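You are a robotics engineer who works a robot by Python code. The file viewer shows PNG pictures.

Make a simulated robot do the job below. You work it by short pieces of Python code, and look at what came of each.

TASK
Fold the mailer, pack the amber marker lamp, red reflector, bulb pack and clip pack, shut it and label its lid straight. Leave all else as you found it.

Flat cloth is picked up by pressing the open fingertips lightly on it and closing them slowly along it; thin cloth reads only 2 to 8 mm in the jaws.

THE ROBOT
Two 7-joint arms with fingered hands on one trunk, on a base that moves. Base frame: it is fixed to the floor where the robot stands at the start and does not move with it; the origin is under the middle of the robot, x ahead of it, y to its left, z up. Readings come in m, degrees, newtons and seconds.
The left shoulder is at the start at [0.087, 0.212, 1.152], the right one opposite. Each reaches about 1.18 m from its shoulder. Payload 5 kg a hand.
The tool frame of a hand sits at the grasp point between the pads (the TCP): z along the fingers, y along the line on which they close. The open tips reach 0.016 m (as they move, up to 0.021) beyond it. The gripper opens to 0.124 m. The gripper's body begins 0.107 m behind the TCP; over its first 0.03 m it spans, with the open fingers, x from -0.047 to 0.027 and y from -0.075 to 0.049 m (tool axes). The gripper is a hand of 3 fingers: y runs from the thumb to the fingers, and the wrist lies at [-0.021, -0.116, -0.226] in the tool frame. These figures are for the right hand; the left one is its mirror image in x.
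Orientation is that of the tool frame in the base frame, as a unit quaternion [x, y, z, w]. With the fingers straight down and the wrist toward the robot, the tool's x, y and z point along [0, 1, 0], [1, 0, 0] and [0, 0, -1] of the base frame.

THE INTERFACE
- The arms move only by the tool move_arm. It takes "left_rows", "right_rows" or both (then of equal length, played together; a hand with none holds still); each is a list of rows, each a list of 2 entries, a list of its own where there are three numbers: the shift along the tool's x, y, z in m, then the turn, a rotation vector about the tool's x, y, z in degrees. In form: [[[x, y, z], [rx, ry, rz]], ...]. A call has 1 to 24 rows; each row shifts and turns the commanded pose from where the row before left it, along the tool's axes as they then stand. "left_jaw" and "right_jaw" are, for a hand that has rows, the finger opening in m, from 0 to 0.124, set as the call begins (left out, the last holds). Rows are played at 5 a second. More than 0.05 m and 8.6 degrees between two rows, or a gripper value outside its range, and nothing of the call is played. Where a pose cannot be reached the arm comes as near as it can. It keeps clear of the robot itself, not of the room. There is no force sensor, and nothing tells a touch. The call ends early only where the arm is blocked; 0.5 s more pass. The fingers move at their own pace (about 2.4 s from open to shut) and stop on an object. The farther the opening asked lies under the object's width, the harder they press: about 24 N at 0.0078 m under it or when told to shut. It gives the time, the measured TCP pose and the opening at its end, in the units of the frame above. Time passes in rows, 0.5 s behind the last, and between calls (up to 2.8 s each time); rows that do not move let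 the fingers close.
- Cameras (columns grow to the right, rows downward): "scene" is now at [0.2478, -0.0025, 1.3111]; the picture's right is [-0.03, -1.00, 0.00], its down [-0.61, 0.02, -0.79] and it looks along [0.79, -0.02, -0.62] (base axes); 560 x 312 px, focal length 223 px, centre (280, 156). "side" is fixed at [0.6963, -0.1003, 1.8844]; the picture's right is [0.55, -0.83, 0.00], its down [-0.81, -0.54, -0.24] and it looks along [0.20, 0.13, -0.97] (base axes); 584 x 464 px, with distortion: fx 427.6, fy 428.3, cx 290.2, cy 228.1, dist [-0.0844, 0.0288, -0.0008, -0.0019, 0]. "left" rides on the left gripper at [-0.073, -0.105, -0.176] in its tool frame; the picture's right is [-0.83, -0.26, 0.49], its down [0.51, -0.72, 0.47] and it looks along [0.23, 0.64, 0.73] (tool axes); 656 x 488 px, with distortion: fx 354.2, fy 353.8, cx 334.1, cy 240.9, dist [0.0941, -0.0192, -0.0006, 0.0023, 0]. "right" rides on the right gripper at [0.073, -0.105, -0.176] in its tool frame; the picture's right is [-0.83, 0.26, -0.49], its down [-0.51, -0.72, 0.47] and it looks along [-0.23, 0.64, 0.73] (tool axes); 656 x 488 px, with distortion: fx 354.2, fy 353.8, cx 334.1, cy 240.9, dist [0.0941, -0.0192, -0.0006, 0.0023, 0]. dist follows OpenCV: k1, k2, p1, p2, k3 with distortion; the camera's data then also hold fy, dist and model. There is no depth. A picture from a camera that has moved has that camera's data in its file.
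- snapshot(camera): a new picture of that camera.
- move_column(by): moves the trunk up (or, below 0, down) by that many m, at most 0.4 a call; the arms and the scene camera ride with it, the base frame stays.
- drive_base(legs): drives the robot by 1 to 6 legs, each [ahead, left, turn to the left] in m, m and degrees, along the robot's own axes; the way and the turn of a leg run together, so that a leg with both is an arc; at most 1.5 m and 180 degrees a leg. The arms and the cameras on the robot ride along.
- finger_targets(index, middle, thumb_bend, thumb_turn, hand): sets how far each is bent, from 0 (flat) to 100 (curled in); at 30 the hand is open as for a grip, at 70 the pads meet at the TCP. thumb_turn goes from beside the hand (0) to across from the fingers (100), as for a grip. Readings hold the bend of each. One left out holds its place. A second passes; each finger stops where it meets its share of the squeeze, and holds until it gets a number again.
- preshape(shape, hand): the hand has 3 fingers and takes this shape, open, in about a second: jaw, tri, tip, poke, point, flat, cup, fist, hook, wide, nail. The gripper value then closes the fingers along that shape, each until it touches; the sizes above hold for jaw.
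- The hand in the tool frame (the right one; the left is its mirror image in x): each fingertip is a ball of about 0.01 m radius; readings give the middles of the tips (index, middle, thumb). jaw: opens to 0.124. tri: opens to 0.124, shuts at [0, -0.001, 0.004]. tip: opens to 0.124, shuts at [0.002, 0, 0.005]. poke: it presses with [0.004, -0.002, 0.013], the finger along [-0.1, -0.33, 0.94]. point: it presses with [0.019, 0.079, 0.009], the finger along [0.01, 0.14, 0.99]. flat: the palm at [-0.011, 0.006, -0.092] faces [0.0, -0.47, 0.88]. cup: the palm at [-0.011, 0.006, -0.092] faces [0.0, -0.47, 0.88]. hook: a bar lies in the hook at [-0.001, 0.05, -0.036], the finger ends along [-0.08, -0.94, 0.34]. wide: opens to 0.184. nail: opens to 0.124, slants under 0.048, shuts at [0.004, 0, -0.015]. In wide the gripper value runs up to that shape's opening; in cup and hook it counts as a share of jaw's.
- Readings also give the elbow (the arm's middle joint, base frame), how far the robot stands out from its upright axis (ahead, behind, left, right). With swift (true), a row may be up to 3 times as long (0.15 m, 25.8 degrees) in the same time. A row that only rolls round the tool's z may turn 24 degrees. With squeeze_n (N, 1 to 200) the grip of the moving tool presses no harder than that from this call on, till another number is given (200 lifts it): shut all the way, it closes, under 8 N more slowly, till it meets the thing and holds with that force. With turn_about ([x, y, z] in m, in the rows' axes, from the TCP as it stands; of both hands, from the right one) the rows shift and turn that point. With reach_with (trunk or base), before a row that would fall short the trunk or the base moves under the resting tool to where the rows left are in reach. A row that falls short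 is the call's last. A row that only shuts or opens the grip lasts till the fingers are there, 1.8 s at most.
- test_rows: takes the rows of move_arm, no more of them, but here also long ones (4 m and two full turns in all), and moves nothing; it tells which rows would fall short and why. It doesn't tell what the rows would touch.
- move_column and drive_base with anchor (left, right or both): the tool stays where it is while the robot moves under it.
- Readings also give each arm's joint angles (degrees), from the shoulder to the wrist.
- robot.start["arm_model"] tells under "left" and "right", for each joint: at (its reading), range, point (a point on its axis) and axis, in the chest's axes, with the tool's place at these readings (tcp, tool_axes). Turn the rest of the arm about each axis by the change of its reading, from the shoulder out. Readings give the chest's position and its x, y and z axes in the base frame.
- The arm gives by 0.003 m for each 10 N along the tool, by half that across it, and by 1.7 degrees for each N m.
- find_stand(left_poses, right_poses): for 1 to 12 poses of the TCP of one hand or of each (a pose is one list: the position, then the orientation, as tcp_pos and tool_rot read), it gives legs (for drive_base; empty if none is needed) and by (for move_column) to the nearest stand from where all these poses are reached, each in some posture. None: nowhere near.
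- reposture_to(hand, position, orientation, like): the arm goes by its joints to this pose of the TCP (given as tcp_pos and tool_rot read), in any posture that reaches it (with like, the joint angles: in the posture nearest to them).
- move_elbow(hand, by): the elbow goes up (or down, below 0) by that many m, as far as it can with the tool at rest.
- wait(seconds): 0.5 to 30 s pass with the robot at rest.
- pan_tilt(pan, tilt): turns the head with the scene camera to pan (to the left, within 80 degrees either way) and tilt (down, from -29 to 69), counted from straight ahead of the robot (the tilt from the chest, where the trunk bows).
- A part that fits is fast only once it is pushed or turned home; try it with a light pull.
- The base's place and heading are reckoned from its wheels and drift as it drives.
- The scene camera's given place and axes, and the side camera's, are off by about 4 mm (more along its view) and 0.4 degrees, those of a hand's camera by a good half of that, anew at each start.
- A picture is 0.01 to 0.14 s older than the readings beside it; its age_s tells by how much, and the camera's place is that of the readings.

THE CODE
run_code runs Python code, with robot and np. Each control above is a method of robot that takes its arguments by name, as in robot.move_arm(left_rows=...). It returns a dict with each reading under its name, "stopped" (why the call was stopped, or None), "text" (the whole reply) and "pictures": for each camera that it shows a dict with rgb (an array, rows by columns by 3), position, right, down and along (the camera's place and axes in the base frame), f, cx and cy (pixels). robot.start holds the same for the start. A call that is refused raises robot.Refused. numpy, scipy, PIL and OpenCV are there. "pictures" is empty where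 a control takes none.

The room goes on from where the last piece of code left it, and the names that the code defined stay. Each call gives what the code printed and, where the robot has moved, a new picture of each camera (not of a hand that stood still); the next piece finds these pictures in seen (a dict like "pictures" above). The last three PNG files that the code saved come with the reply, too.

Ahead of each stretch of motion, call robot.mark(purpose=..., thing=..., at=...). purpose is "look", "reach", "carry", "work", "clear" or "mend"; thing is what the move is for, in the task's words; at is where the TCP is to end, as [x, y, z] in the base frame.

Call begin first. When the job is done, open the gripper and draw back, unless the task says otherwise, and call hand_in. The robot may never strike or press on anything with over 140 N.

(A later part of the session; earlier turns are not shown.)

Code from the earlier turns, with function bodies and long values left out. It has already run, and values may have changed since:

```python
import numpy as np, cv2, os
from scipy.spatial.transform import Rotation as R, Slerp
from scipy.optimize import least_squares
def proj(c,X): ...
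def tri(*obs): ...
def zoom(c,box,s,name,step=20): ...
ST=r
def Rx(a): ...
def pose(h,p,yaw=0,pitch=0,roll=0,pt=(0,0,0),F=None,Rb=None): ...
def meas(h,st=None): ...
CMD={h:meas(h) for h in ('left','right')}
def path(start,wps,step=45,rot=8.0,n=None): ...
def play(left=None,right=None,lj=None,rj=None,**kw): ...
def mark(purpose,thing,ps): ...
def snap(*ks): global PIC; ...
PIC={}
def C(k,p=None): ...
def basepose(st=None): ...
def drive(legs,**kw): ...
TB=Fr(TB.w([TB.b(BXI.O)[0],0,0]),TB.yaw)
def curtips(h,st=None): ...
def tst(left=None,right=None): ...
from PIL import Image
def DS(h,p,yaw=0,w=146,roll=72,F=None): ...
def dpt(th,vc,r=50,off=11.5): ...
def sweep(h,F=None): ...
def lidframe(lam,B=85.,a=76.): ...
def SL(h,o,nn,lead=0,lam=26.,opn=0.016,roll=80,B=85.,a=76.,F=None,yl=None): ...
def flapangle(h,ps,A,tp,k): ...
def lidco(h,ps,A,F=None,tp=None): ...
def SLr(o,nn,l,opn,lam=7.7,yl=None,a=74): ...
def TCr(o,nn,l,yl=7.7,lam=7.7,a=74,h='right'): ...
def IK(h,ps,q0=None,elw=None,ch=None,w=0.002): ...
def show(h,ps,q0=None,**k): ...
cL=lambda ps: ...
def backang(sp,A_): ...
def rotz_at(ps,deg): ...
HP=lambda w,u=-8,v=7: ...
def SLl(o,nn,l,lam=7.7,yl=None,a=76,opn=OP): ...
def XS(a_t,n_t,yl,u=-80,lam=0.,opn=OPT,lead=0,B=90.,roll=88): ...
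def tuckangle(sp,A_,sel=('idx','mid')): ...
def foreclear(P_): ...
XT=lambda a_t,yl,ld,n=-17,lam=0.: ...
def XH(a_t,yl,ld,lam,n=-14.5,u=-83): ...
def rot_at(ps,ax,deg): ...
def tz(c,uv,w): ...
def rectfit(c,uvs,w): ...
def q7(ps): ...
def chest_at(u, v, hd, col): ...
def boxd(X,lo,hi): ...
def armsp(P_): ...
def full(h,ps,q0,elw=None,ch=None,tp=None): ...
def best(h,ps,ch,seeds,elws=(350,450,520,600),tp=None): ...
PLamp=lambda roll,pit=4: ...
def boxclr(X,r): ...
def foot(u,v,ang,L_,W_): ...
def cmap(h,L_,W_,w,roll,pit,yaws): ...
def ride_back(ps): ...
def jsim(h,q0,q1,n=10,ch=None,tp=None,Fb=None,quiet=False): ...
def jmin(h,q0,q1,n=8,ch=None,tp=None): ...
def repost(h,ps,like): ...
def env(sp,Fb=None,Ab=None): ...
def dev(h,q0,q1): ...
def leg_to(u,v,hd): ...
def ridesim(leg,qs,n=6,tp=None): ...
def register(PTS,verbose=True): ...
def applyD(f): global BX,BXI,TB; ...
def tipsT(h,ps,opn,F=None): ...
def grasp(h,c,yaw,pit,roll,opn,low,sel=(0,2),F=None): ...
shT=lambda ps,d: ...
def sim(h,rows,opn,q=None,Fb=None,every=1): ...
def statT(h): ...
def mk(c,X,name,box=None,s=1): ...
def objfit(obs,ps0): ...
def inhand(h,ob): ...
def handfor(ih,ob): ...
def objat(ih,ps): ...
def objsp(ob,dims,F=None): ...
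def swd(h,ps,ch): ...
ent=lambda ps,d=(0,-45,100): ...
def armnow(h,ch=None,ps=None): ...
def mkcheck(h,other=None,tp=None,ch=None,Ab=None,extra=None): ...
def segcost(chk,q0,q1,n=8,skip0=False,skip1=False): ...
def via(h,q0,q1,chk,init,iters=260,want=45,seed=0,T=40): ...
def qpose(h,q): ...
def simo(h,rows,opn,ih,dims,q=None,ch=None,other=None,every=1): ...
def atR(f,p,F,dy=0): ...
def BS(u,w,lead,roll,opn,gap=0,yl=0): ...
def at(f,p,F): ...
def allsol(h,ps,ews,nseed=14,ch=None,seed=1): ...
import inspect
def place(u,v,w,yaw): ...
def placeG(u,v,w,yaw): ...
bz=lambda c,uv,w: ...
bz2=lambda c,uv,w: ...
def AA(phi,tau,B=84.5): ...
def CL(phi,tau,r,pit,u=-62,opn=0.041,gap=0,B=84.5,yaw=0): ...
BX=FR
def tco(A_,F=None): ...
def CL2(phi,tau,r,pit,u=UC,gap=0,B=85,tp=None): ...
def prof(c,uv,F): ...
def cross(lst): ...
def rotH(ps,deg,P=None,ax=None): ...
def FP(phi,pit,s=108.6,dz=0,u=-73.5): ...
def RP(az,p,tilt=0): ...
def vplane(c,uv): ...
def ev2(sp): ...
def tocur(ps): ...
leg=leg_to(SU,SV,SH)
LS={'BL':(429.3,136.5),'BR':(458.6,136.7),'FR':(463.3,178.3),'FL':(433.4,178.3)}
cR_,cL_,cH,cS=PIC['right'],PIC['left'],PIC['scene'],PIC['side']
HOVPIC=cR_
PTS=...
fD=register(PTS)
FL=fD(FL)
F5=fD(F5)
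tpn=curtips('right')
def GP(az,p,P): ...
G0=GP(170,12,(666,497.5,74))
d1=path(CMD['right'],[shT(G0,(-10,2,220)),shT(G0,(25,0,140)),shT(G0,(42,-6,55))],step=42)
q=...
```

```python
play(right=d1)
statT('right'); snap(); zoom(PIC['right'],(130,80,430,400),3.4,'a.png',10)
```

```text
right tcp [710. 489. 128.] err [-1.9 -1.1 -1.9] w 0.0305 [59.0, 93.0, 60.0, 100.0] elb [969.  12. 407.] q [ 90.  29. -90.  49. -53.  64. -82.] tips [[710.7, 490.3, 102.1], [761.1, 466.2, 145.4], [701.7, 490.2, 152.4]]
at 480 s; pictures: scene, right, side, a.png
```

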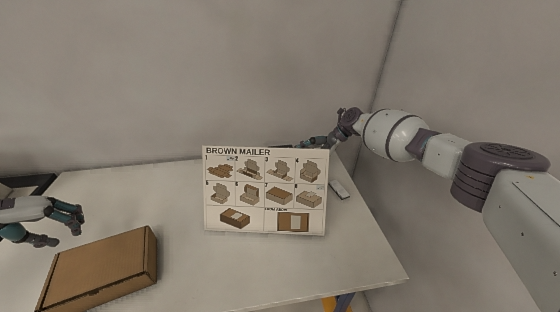

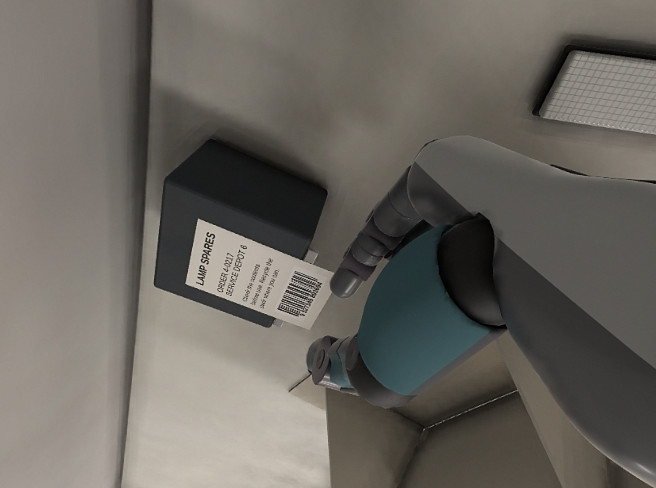

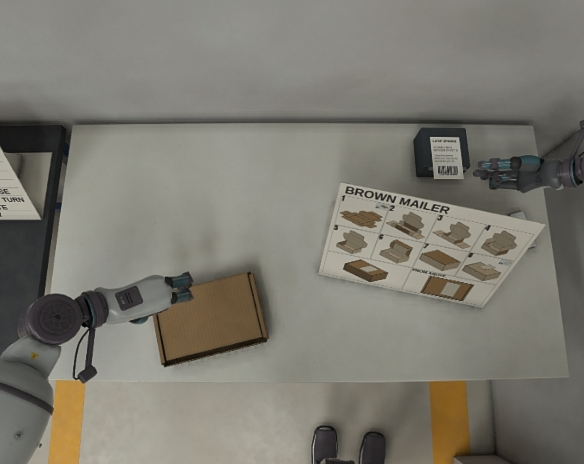

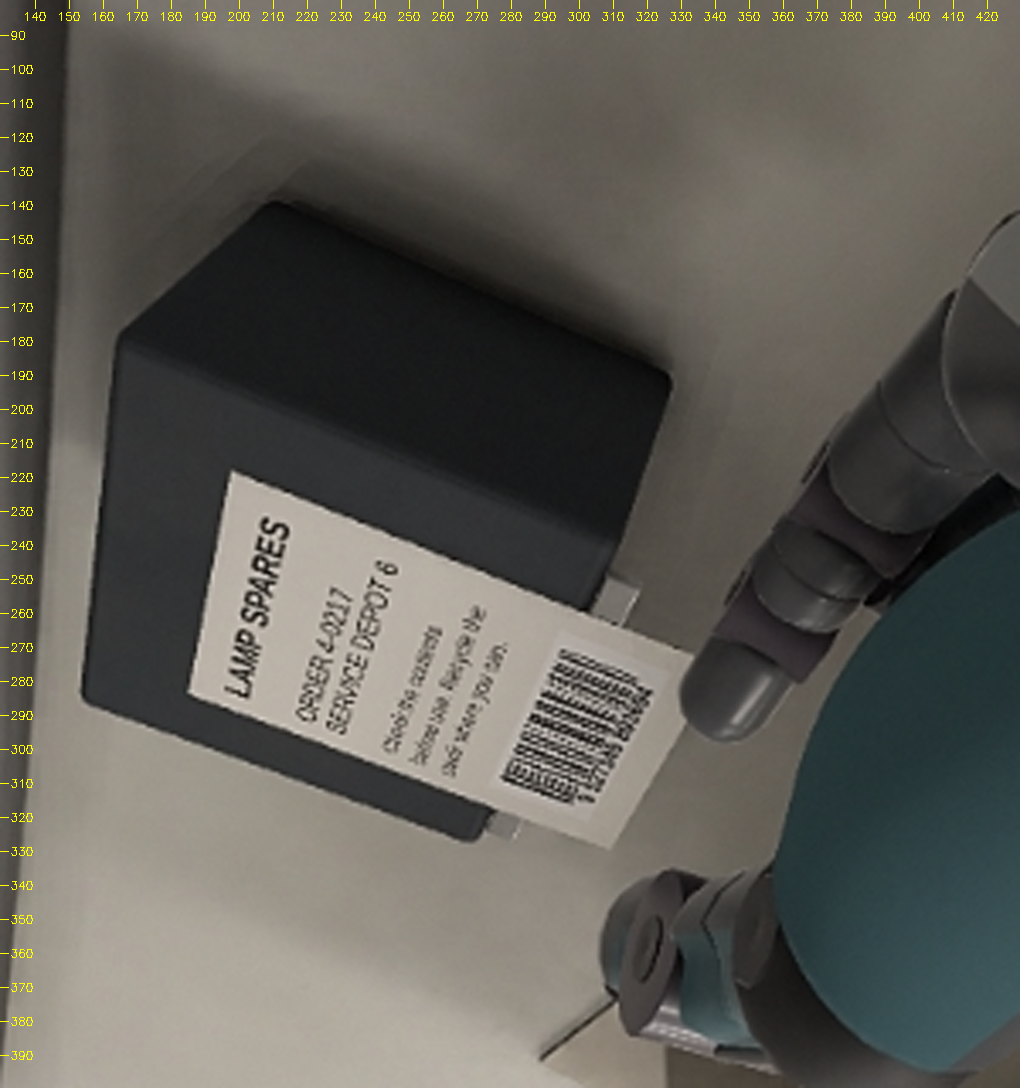

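```python
c2=PIC['right']; c1=HOVPIC
for k,a,b in [('BR',(314.6,25.8),(197.5,217.8)),('BL',(293,94),(184.5,283.2)),('FL',(376.8,133.7),(309,329.3)),('barR',(393.5,53),(317.8,253.5)),('barL',(355.5,133),(280.5,326))]:
    X,res=tri((c1,a),(c2,b)); s='' 
    if k in LS: X2,r2=tri((PIC['side'],LS[k]),(c2,b)); s=str(TB.b(X2).round(1))
    print(k,TB.b(X).round(1),np.round(res[0]*1000,1),s)
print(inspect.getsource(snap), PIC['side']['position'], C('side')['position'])
for w in (72,74,76): print(w,[tz(c2,p,w).round(1).tolist() for p in [(197.5,217.8),(184.5,283.2),(309,329.3),(333,271.8),(317.8,253.5),(280.5,326)]])
```

```text
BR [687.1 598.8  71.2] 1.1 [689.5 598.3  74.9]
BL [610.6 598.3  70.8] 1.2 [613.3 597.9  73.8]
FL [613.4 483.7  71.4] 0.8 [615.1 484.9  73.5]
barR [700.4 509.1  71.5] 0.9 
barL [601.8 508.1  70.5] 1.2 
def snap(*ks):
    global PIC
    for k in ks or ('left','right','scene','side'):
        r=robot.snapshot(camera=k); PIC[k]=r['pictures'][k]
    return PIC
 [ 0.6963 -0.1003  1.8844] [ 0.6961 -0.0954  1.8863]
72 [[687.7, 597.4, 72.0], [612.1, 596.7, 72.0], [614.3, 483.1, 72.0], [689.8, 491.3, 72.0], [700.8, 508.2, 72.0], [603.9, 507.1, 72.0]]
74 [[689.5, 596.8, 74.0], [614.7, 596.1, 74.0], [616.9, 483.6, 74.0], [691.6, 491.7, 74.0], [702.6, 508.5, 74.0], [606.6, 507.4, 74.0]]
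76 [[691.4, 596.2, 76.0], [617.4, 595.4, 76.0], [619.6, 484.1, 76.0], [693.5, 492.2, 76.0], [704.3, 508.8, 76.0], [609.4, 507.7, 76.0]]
at 480 s; pictures: none, as the robot has not moved
```

```python
G0=GP(170,12,(663,495.5,72))
play(right=path(CMD['right'],[shT(G0,(44,-6,14)),shT(G0,(38,-5,0)),shT(G0,(10,-1,0)),G0],step=24))
statT('right'); snap('right','scene'); zoom(PIC['right'],(150,130,430,420),3.6,'a.png',10)
```

```text
right tcp [666.2 493.8  72.2] err [-0.8 -0.3 -0.7] w 0.0305 [59.0, 93.0, 60.0, 100.0] elb [927.  25. 373.] q [ 86.  24. -91.  45. -53.  60. -84.] tips [[666.8, 495.1, 46.3], [717.2, 470.9, 89.6], [657.9, 495.1, 96.6]]
at 481 s; pictures: scene, right, side, a.png
```

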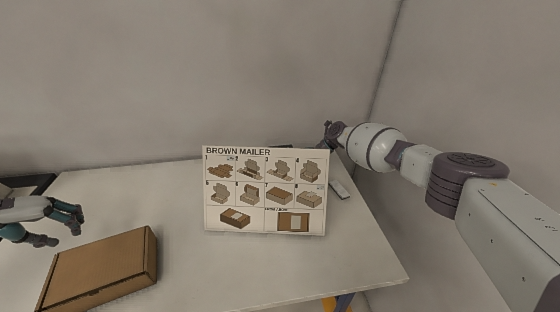

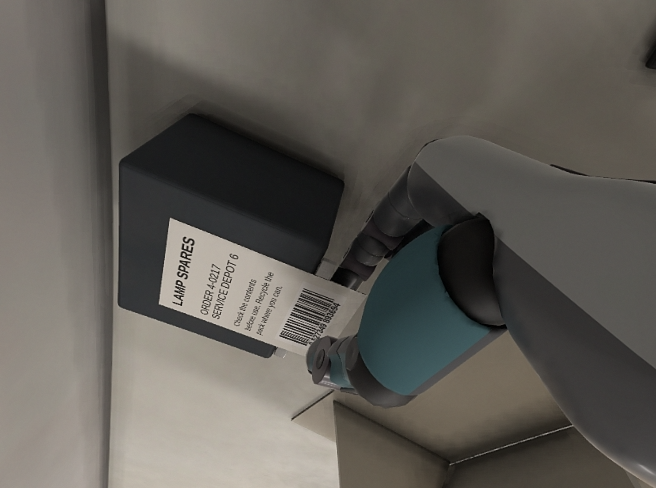

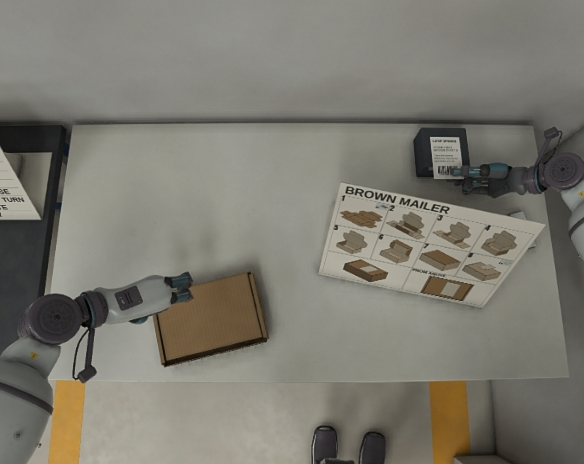

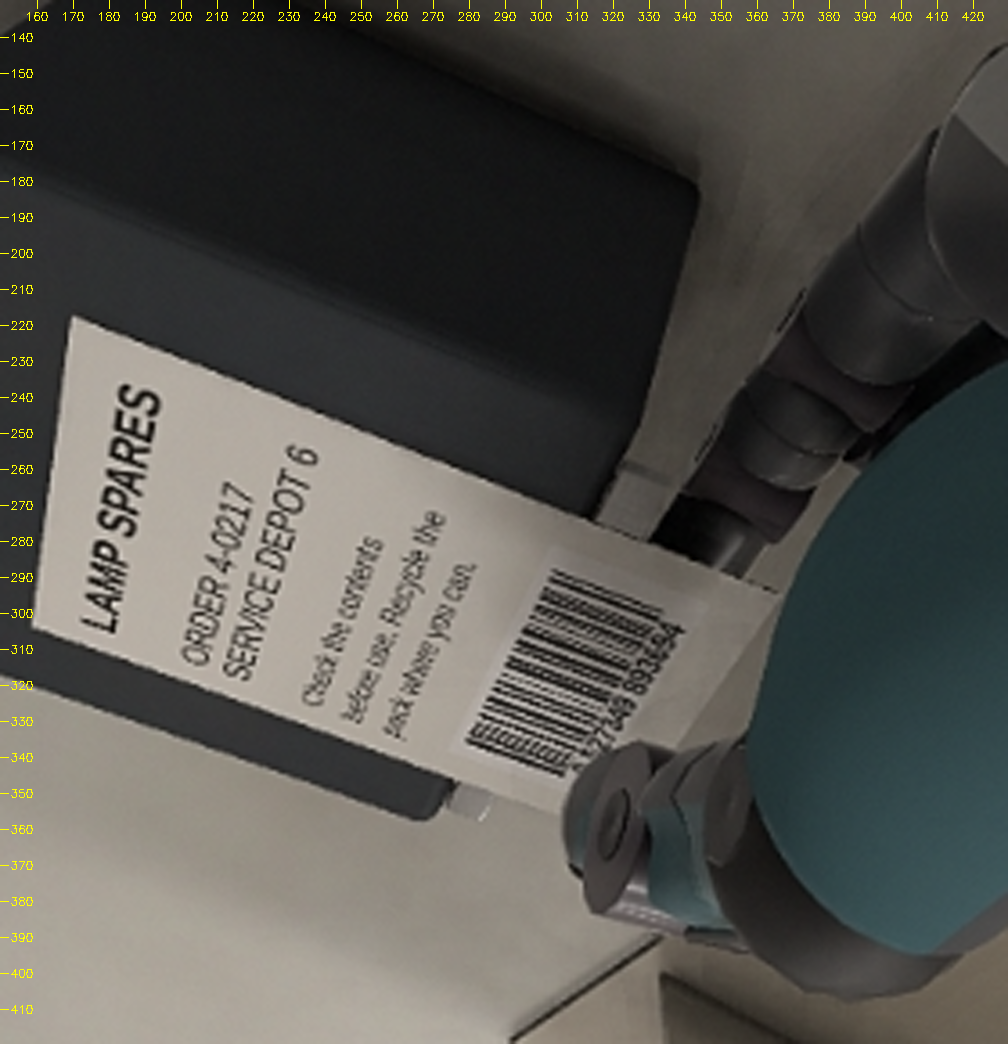

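```python
c3=PIC['right']
for w in (70,72,74): 
    X=[tz(c3,p,w) for p in [(169.5,217),(158.5,303.5),(366,294),(336.5,262)]]; print(w,np.round(X,1).tolist(),np.linalg.norm(X[0]-X[1]).round(1),np.linalg.norm(X[0]-X[2]).round(1))
play(right=[CMD['right']],rj=0.0,squeeze_n=15)
statT('right'); print(np.round(curtips('right'),1)); snap('right'); zoom(PIC['right'],(150,130,430,420),3.6,'a.png',10)
```

```text
70 [[684.5, 598.9, 70.0], [607.6, 597.6, 70.0], [687.5, 484.8, 70.0], [701.0, 509.1, 70.0]] 76.9 114.1
72 [[686.5, 598.1, 72.0], [610.7, 596.8, 72.0], [689.4, 485.6, 72.0], [702.8, 509.5, 72.0]] 75.8 112.5
74 [[688.5, 597.3, 74.0], [613.7, 596.0, 74.0], [691.4, 486.4, 74.0], [704.5, 510.0, 74.0]] 74.8 110.9
right tcp [665.6 493.6  71.7] err [-1.3 -0.5 -1.2] w 0.0007 [70.0, 94.0, 69.0, 100.0] elb [927.  25. 373.] q [ 86.  24. -91.  45. -53.  60. -84.] tips [[662.8, 497.9, 64.6], [720.0, 470.8, 88.0], [660.8, 494.2, 80.1]]
[[  3.8   6.2   5. ]
 [-13.1  -3.8 -59.6]
 [ -0.2  -9.2   3. ]]
at 483 s; pictures: scene, right, side, a.png
```

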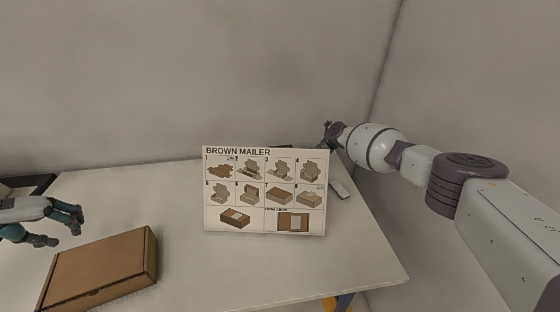

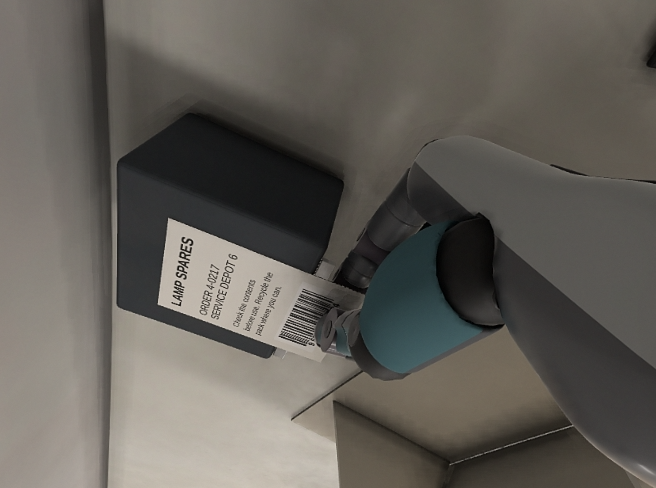

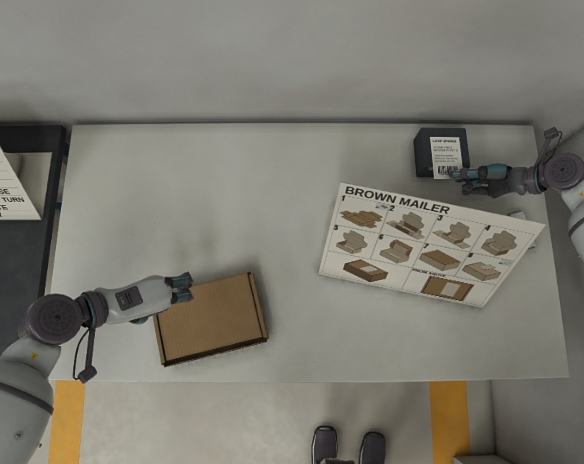

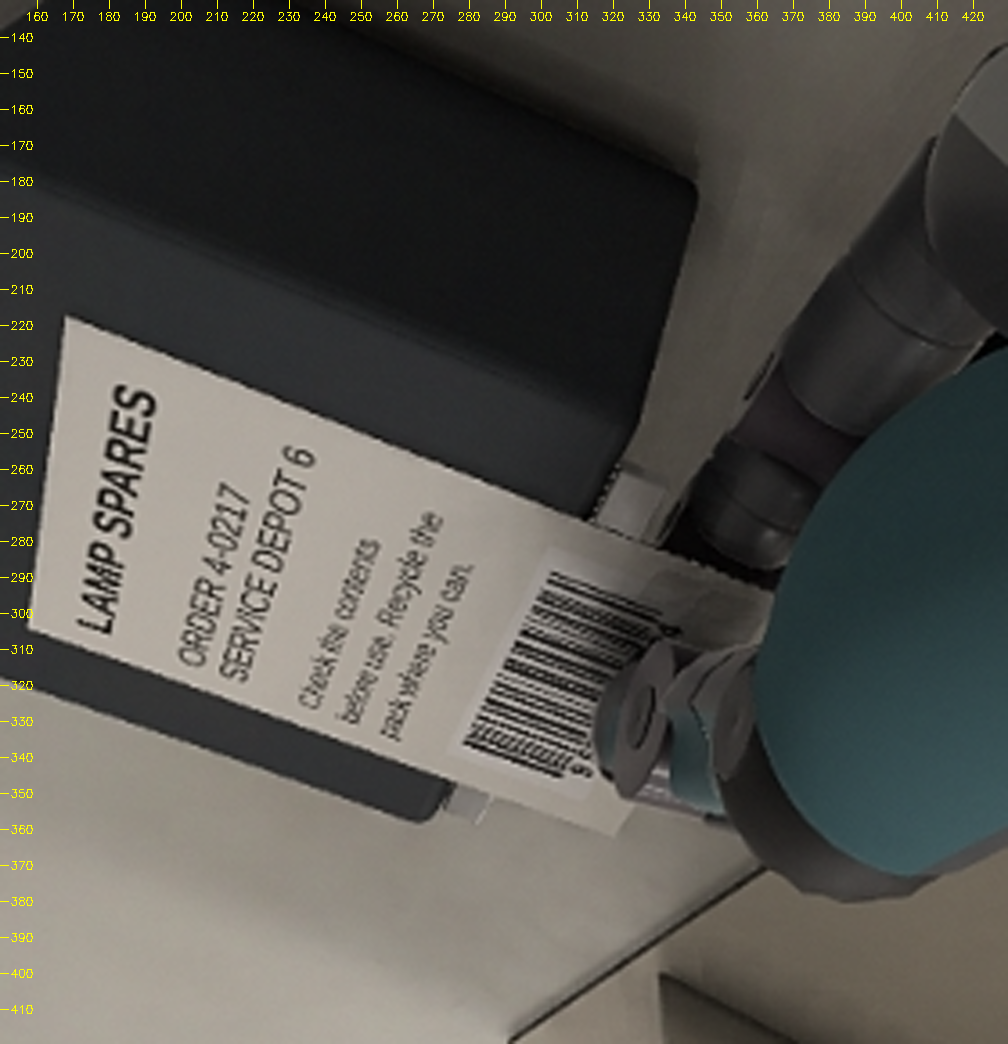

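```python
mark('carry','label',BX.w((35,-40,115)))
c0=CMD['right']
play(right=[shT(c0,(0,-2,3)),shT(c0,(0,-5,7)),shT(c0,(0,-8,12))])
statT('right'); print(np.round(curtips('right'),1)); snap('right','side'); zoom(PIC['right'],(110,130,430,420),3.2,'a.png',10); zoom(PIC['side'],(400,115,520,210),7,'b.png',10)
```

```text
right tcp [666.6 485.5  85.1] err [-0.4 -0.6  0.2] w 0.0001 [70.0, 100.0, 71.0, 100.0] elb [942.  16. 382.] q [ 87.  26. -92.  49. -53.  59. -81.] tips [[665.0, 490.0, 78.1], [731.1, 460.6, 103.1], [662.4, 486.8, 92.3]]
[[  4.2   6.3   3.8]
 [-13.1  -3.2 -70.2]
 [  0.6  -8.    2.7]]
at 484 s; pictures: scene, right, side, a.png, b.png
```

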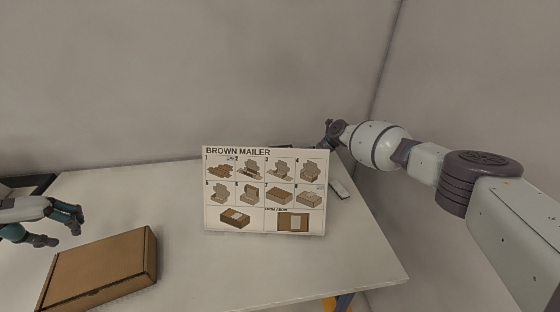

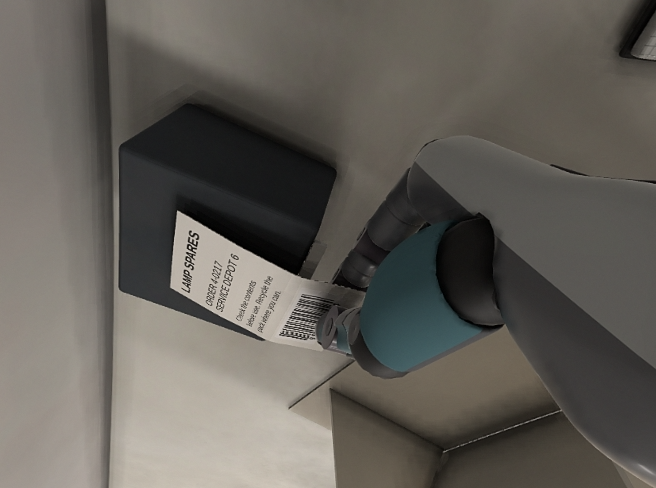

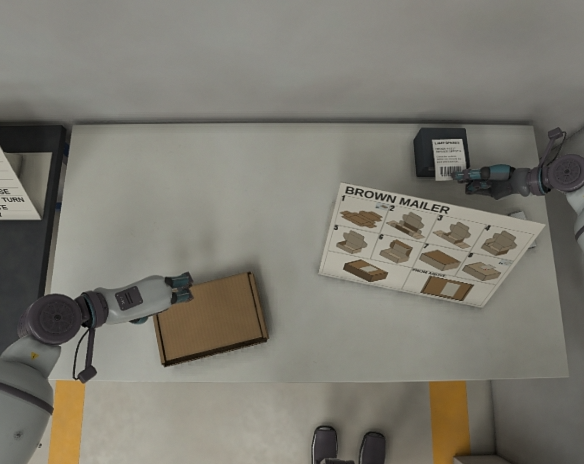

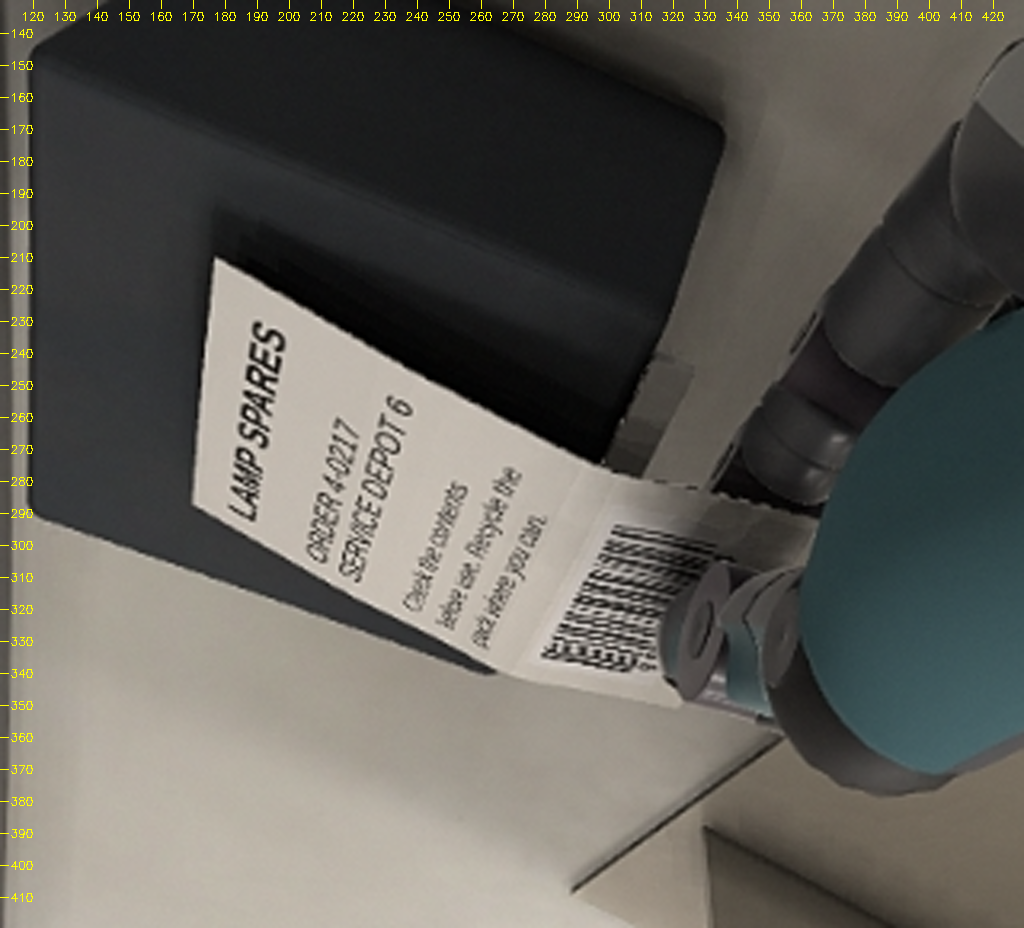

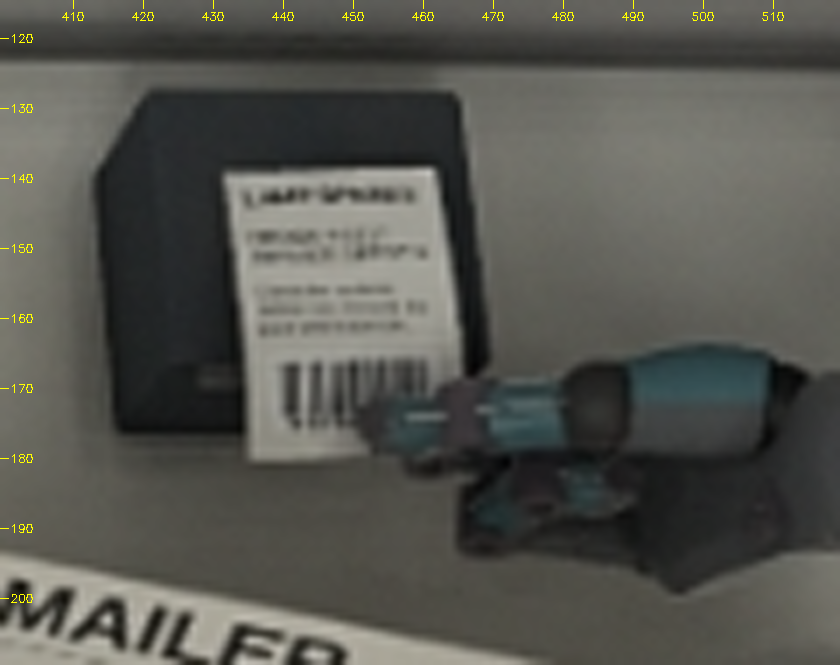

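```python
c0=CMD['right']
play(right=[shT(c0,(0,1,12)),shT(c0,(0,3,35)),shT(c0,(0,6,68)),shT(c0,(-2,8,105))])
statT('right'); print(np.round(curtips('right'),1)); snap('right','side'); zoom(PIC['right'],(110,130,430,420),3.2,'a.png',10); zoom(PIC['side'],(420,105,540,200),7,'b.png',10)
```

```text
right tcp [662.9 491.  189.9] err [-2.1 -3.1  0. ] w 0.0001 [70.0, 100.0, 71.0, 100.0] elb [974.  18. 440.] q [ 95.  30. -92.  56. -54.  62. -74.] tips [[661.3, 495.5, 182.9], [728.1, 466.2, 206.2], [658.7, 492.3, 197.1]]
[[  4.2   6.3   3.8]
 [-12.9  -1.4 -70.5]
 [  0.6  -8.    2.7]]
at 486 s; pictures: scene, right, side, a.png, b.png
```

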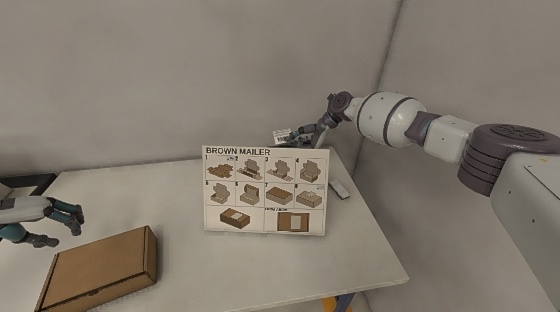

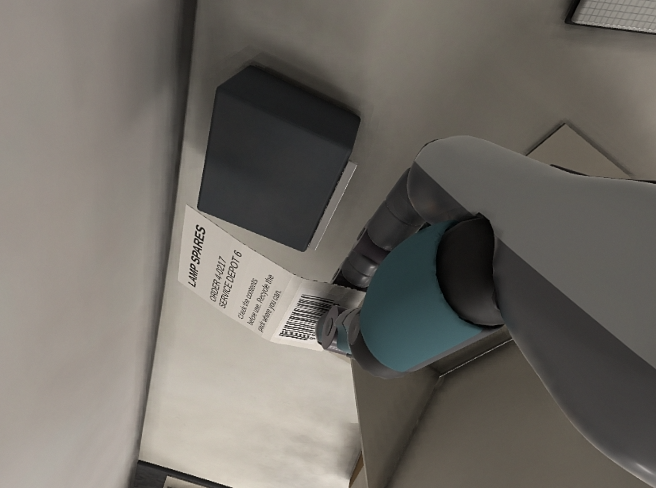

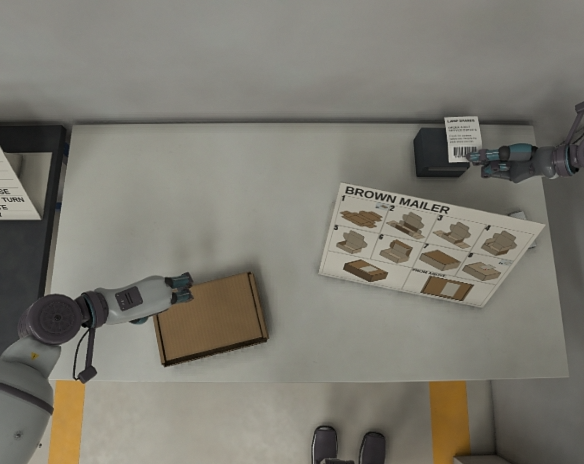

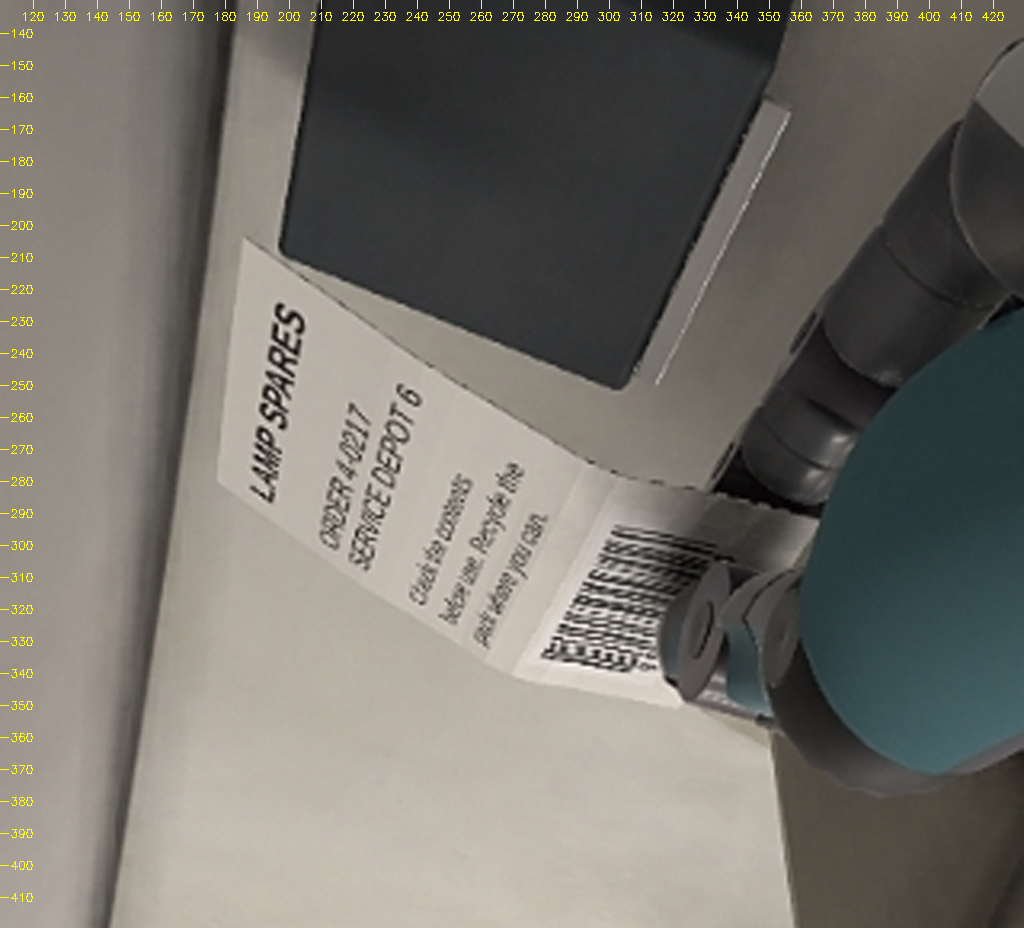

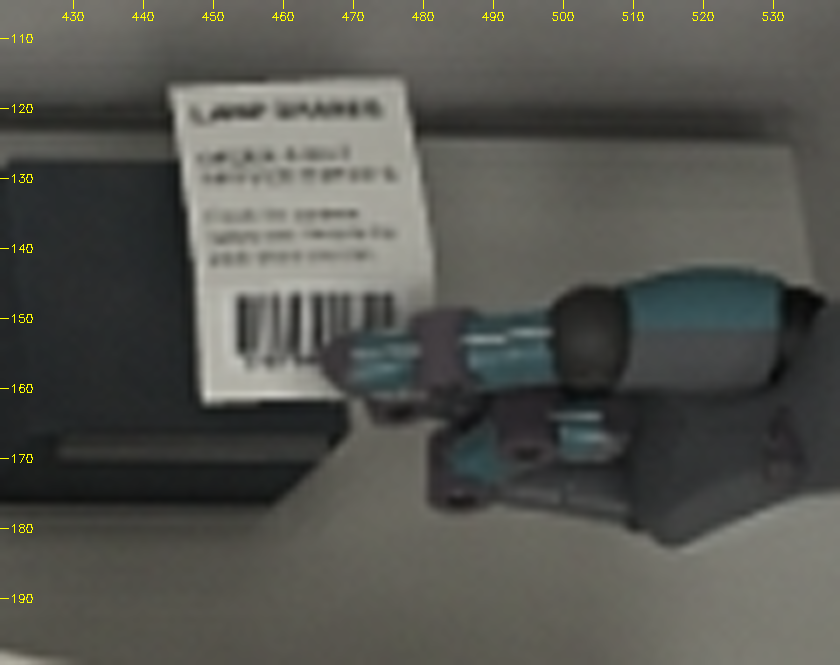

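```python
zoom(PIC['right'],(170,190,370,360),6,'a.png',10); LABPIC=PIC['right']; LABST=meas('right')
```

```text
at 486 s; pictures: a.png
```

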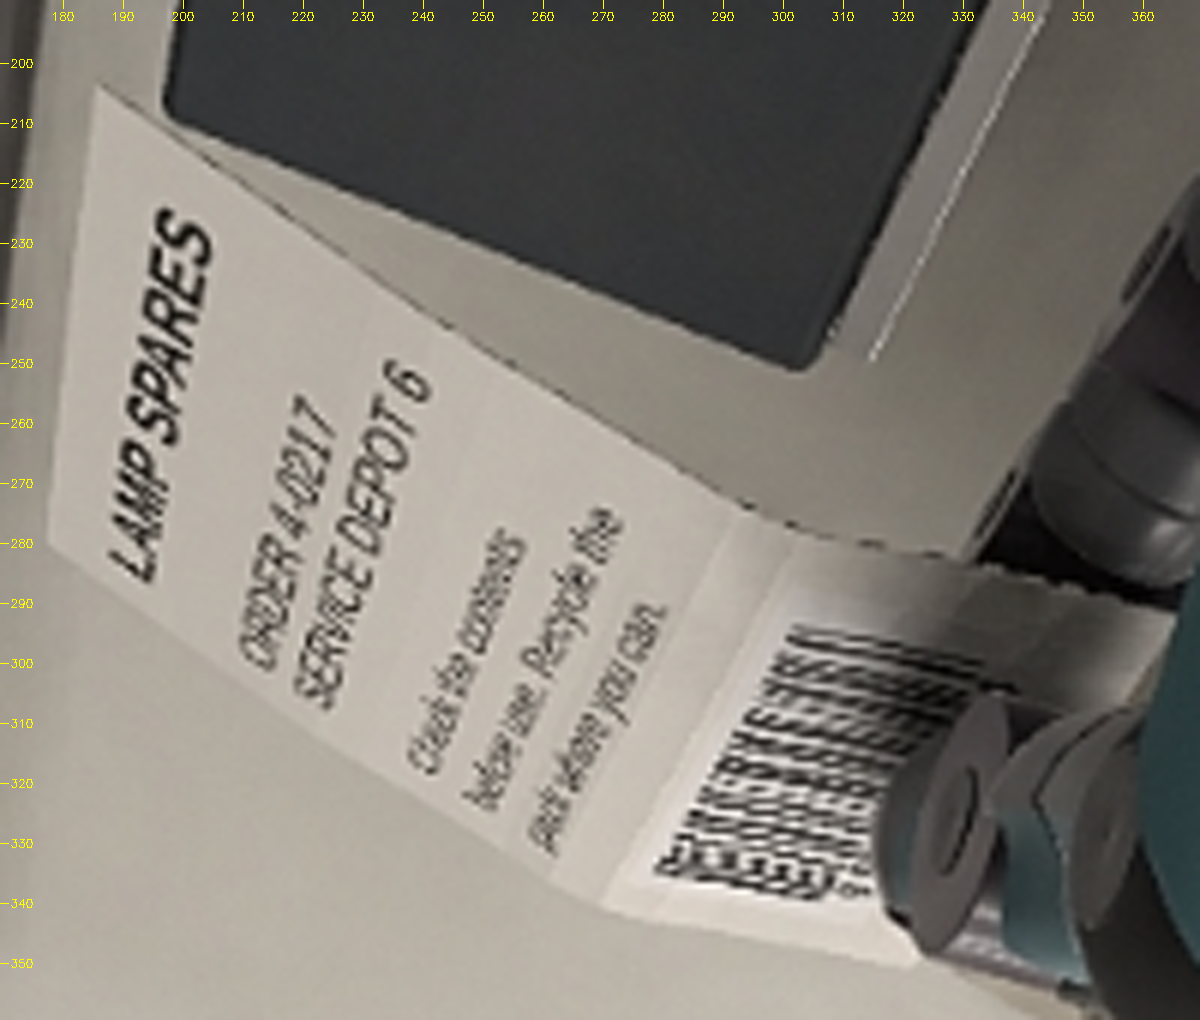

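```python
LW,LL=76.3,113.4; SEG=LL/3
def labpts(T,a1,a2):
    # T: (p,R) of near-end centre; x right, y along, z up; a>0 bends down
    d=[np.array([0,np.cos(np.radians(a)),-np.sin(np.radians(a))]) for a in (0,a1,a1+a2)]
    cs=np.cumsum([np.zeros(3)]+[SEG*x for x in d],axis=0)
    return {s:np.array([T[0]+T[1]@(c+[sg*LW/2,0,0])/1000 for c in cs]) for s,sg in (('R',1),('L',-1))}
def segd(p,poly):
    best=1e9
    for a,b in zip(poly[:-1],poly[1:]):
        t=np.clip((p-a)@(b-a)/((b-a)@(b-a)),0,1); v=p-a-t*(b-a); d=np.linalg.norm(v)
        if d<abs(best): best=d*np.sign(np.cross(b-a,v))
    return best
def labfit(T0,a0,pts,edges,pinch=None,w_pinch=1.0):
    def mk_(x): return (T0[0]+T0[1]@x[:3]/1000,T0[1]@R.from_rotvec(np.radians(x[3:6])).as_matrix()),a0[0]+x[6],a0[1]+x[7]
    def res(x):
        T,a1,a2=mk_(x); L=labpts(T,a1,a2); r=[(proj(c,L[s][i])[0]-uv)*w for c,uv,s,i,w in pts]
        r+=[[segd(np.array(uv,float),proj(c,L[s]))] for c,uv,s in edges]
        if pinch is not None: r.append([w_pinch*1000*(pinch-T[0])@T[1][:,2]])
        return np.concatenate(r+[x*0.003])
    s=least_squares(res,np.zeros(8)); print('res',np.round(s.fun[:-8],1)); return mk_(s.x)
cr,cs_=C('right'),C('side')
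tpn=curtips('right'); pm=meas('right'); pinch=pm[0]+pm[1]@((tpn[0]+tpn[2])/2)/1000
T0=(TB.w((648,483,186)),TB.R@Rx(14))
pts=[(cr,(185.8,203.3),'R',3,1),(cr,(177,279.5),'L',3,1),(cr,(322,351),'L',0,0.4),(cs_,(443.7,116.7),'L',3,.5),(cs_,(477,115.7),'R',3,.5),(cs_,(448.3,162.3),'L',0,.5)]
edges=[(cr,p,'R') for p in [(210,220.5),(225,231.5),(255,250.5),(280,266),(320,282),(355,289.5)]]+[(cr,p,'L') for p in [(197,293.5),(240,321),(255,331),(295,346.5),(315,350)]]
TLab,a1,a2=labfit(T0,(25,10),pts,edges,pinch)
L=labpts(TLab,a1,a2); print(a1,a2); print(TB.b(L['R']).round(1),TB.b(L['L']).round(1)); print('pinch in label',(TLab[1].T@(pinch-TLab[0])*1000).round(1)); print((TB.R.T@TLab[1]).round(3))
ihL=inhand('right',TLab)
mk(cr,np.r_[L['R'],L['L'][::-1]],'a.png',(170,190,370,360),6)
```

```text
res [-0.9 -0.7  0.6  0.7  0.6 -0.1 -0.6  1.6 -0.7  1.3  0.1 -0.1 -0.3 -0.6 -0.2 -1.1  0.7  1.7  0.6  1.4  0.3 -1.3 -1.   0.2]
20.663256650429343 6.369850843300726
[[689.1 484.7 191.6]
 [688.2 521.9 198.4]
 [688.9 559.1 191.7]
 [690.1 595.3 181. ]] [[613.4 484.5 182.5]
 [612.4 521.7 189.2]
 [613.1 558.9 182.5]
 [614.3 595.1 171.8]]
pinch in label [9.1 9.5 0.2]
[[ 0.993 -0.025 -0.118]
 [ 0.003  0.984 -0.181]
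 [ 0.12   0.179  0.976]]
at 486 s; pictures: a.png
```

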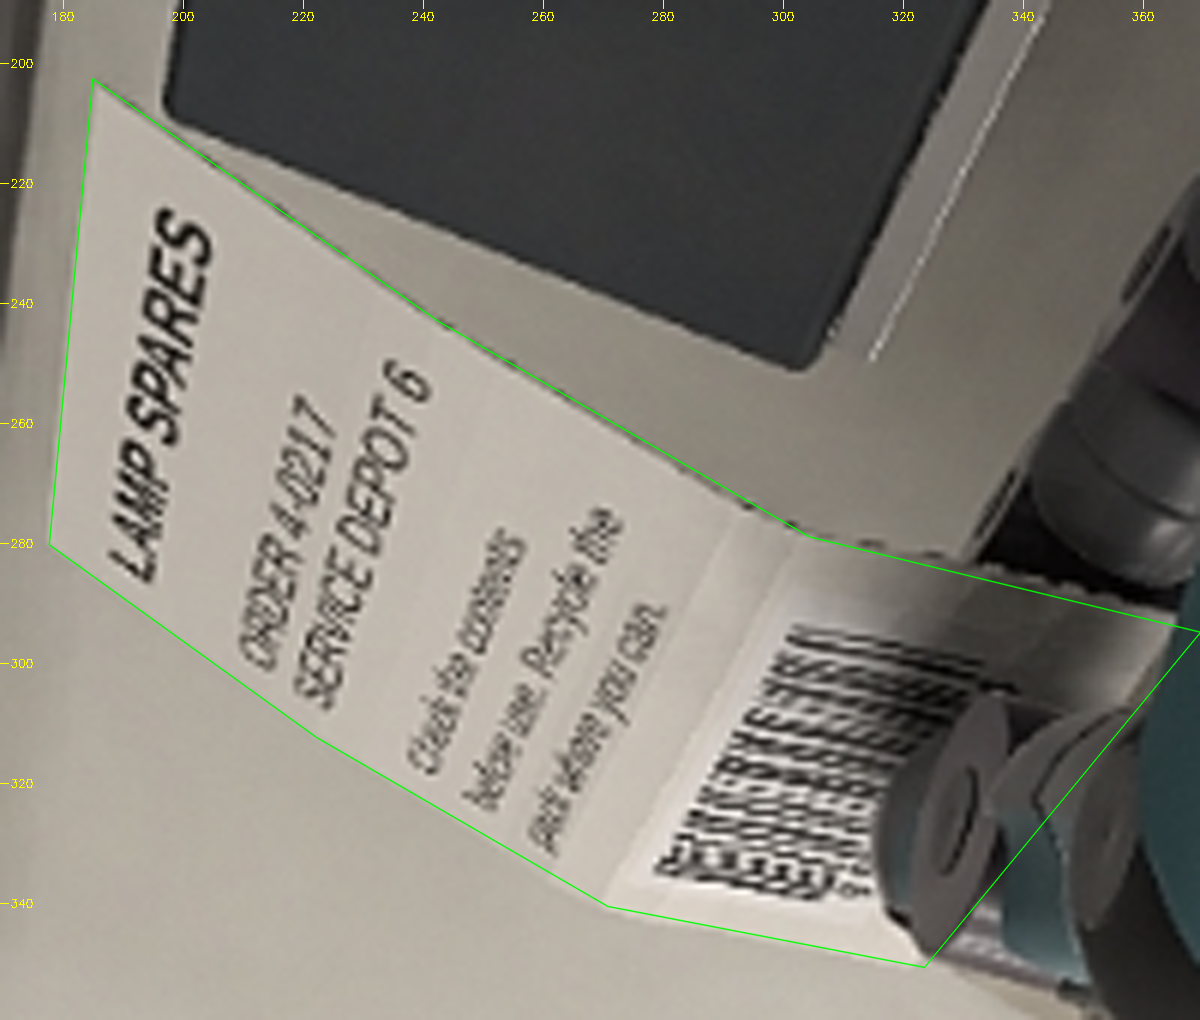

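```python
snap('left','scene','side')
cl=C('left'); ch_=C('scene'); cs_=C('side')
BLc,BRc,TRc,TLc=[np.array(x,float) for x in ([327.5,264,2],[735,175,4],[763,319,268],[358,407,265])]
def rectify(c,W=1400,H=1000):
    s,t=np.meshgrid(np.linspace(0,1,W),np.linspace(1,0,H)); X=(BLc*(1-s[...,None])+BRc*s[...,None])*(1-t[...,None])+(TLc*(1-s[...,None])+TRc*s[...,None])*t[...,None]
    uv=proj(c,TB.w(X.reshape(-1,3))).reshape(H,W,2).astype(np.float32); return cv2.remap(np.ascontiguousarray(c['rgb']),uv[...,0],uv[...,1],cv2.INTER_CUBIC)
Image.fromarray(np.vstack([rectify(cl)[620:],rectify(cs_)[620:],rectify(ch_)[620:]])).save('a.png')
zoom(cs_,(140,260,280,375),7,'b.png',10); zoom(cl,(340,160,656,488),3.2,'c.png',20)
```

```text
at 486 s; pictures: a.png, b.png, c.png
```

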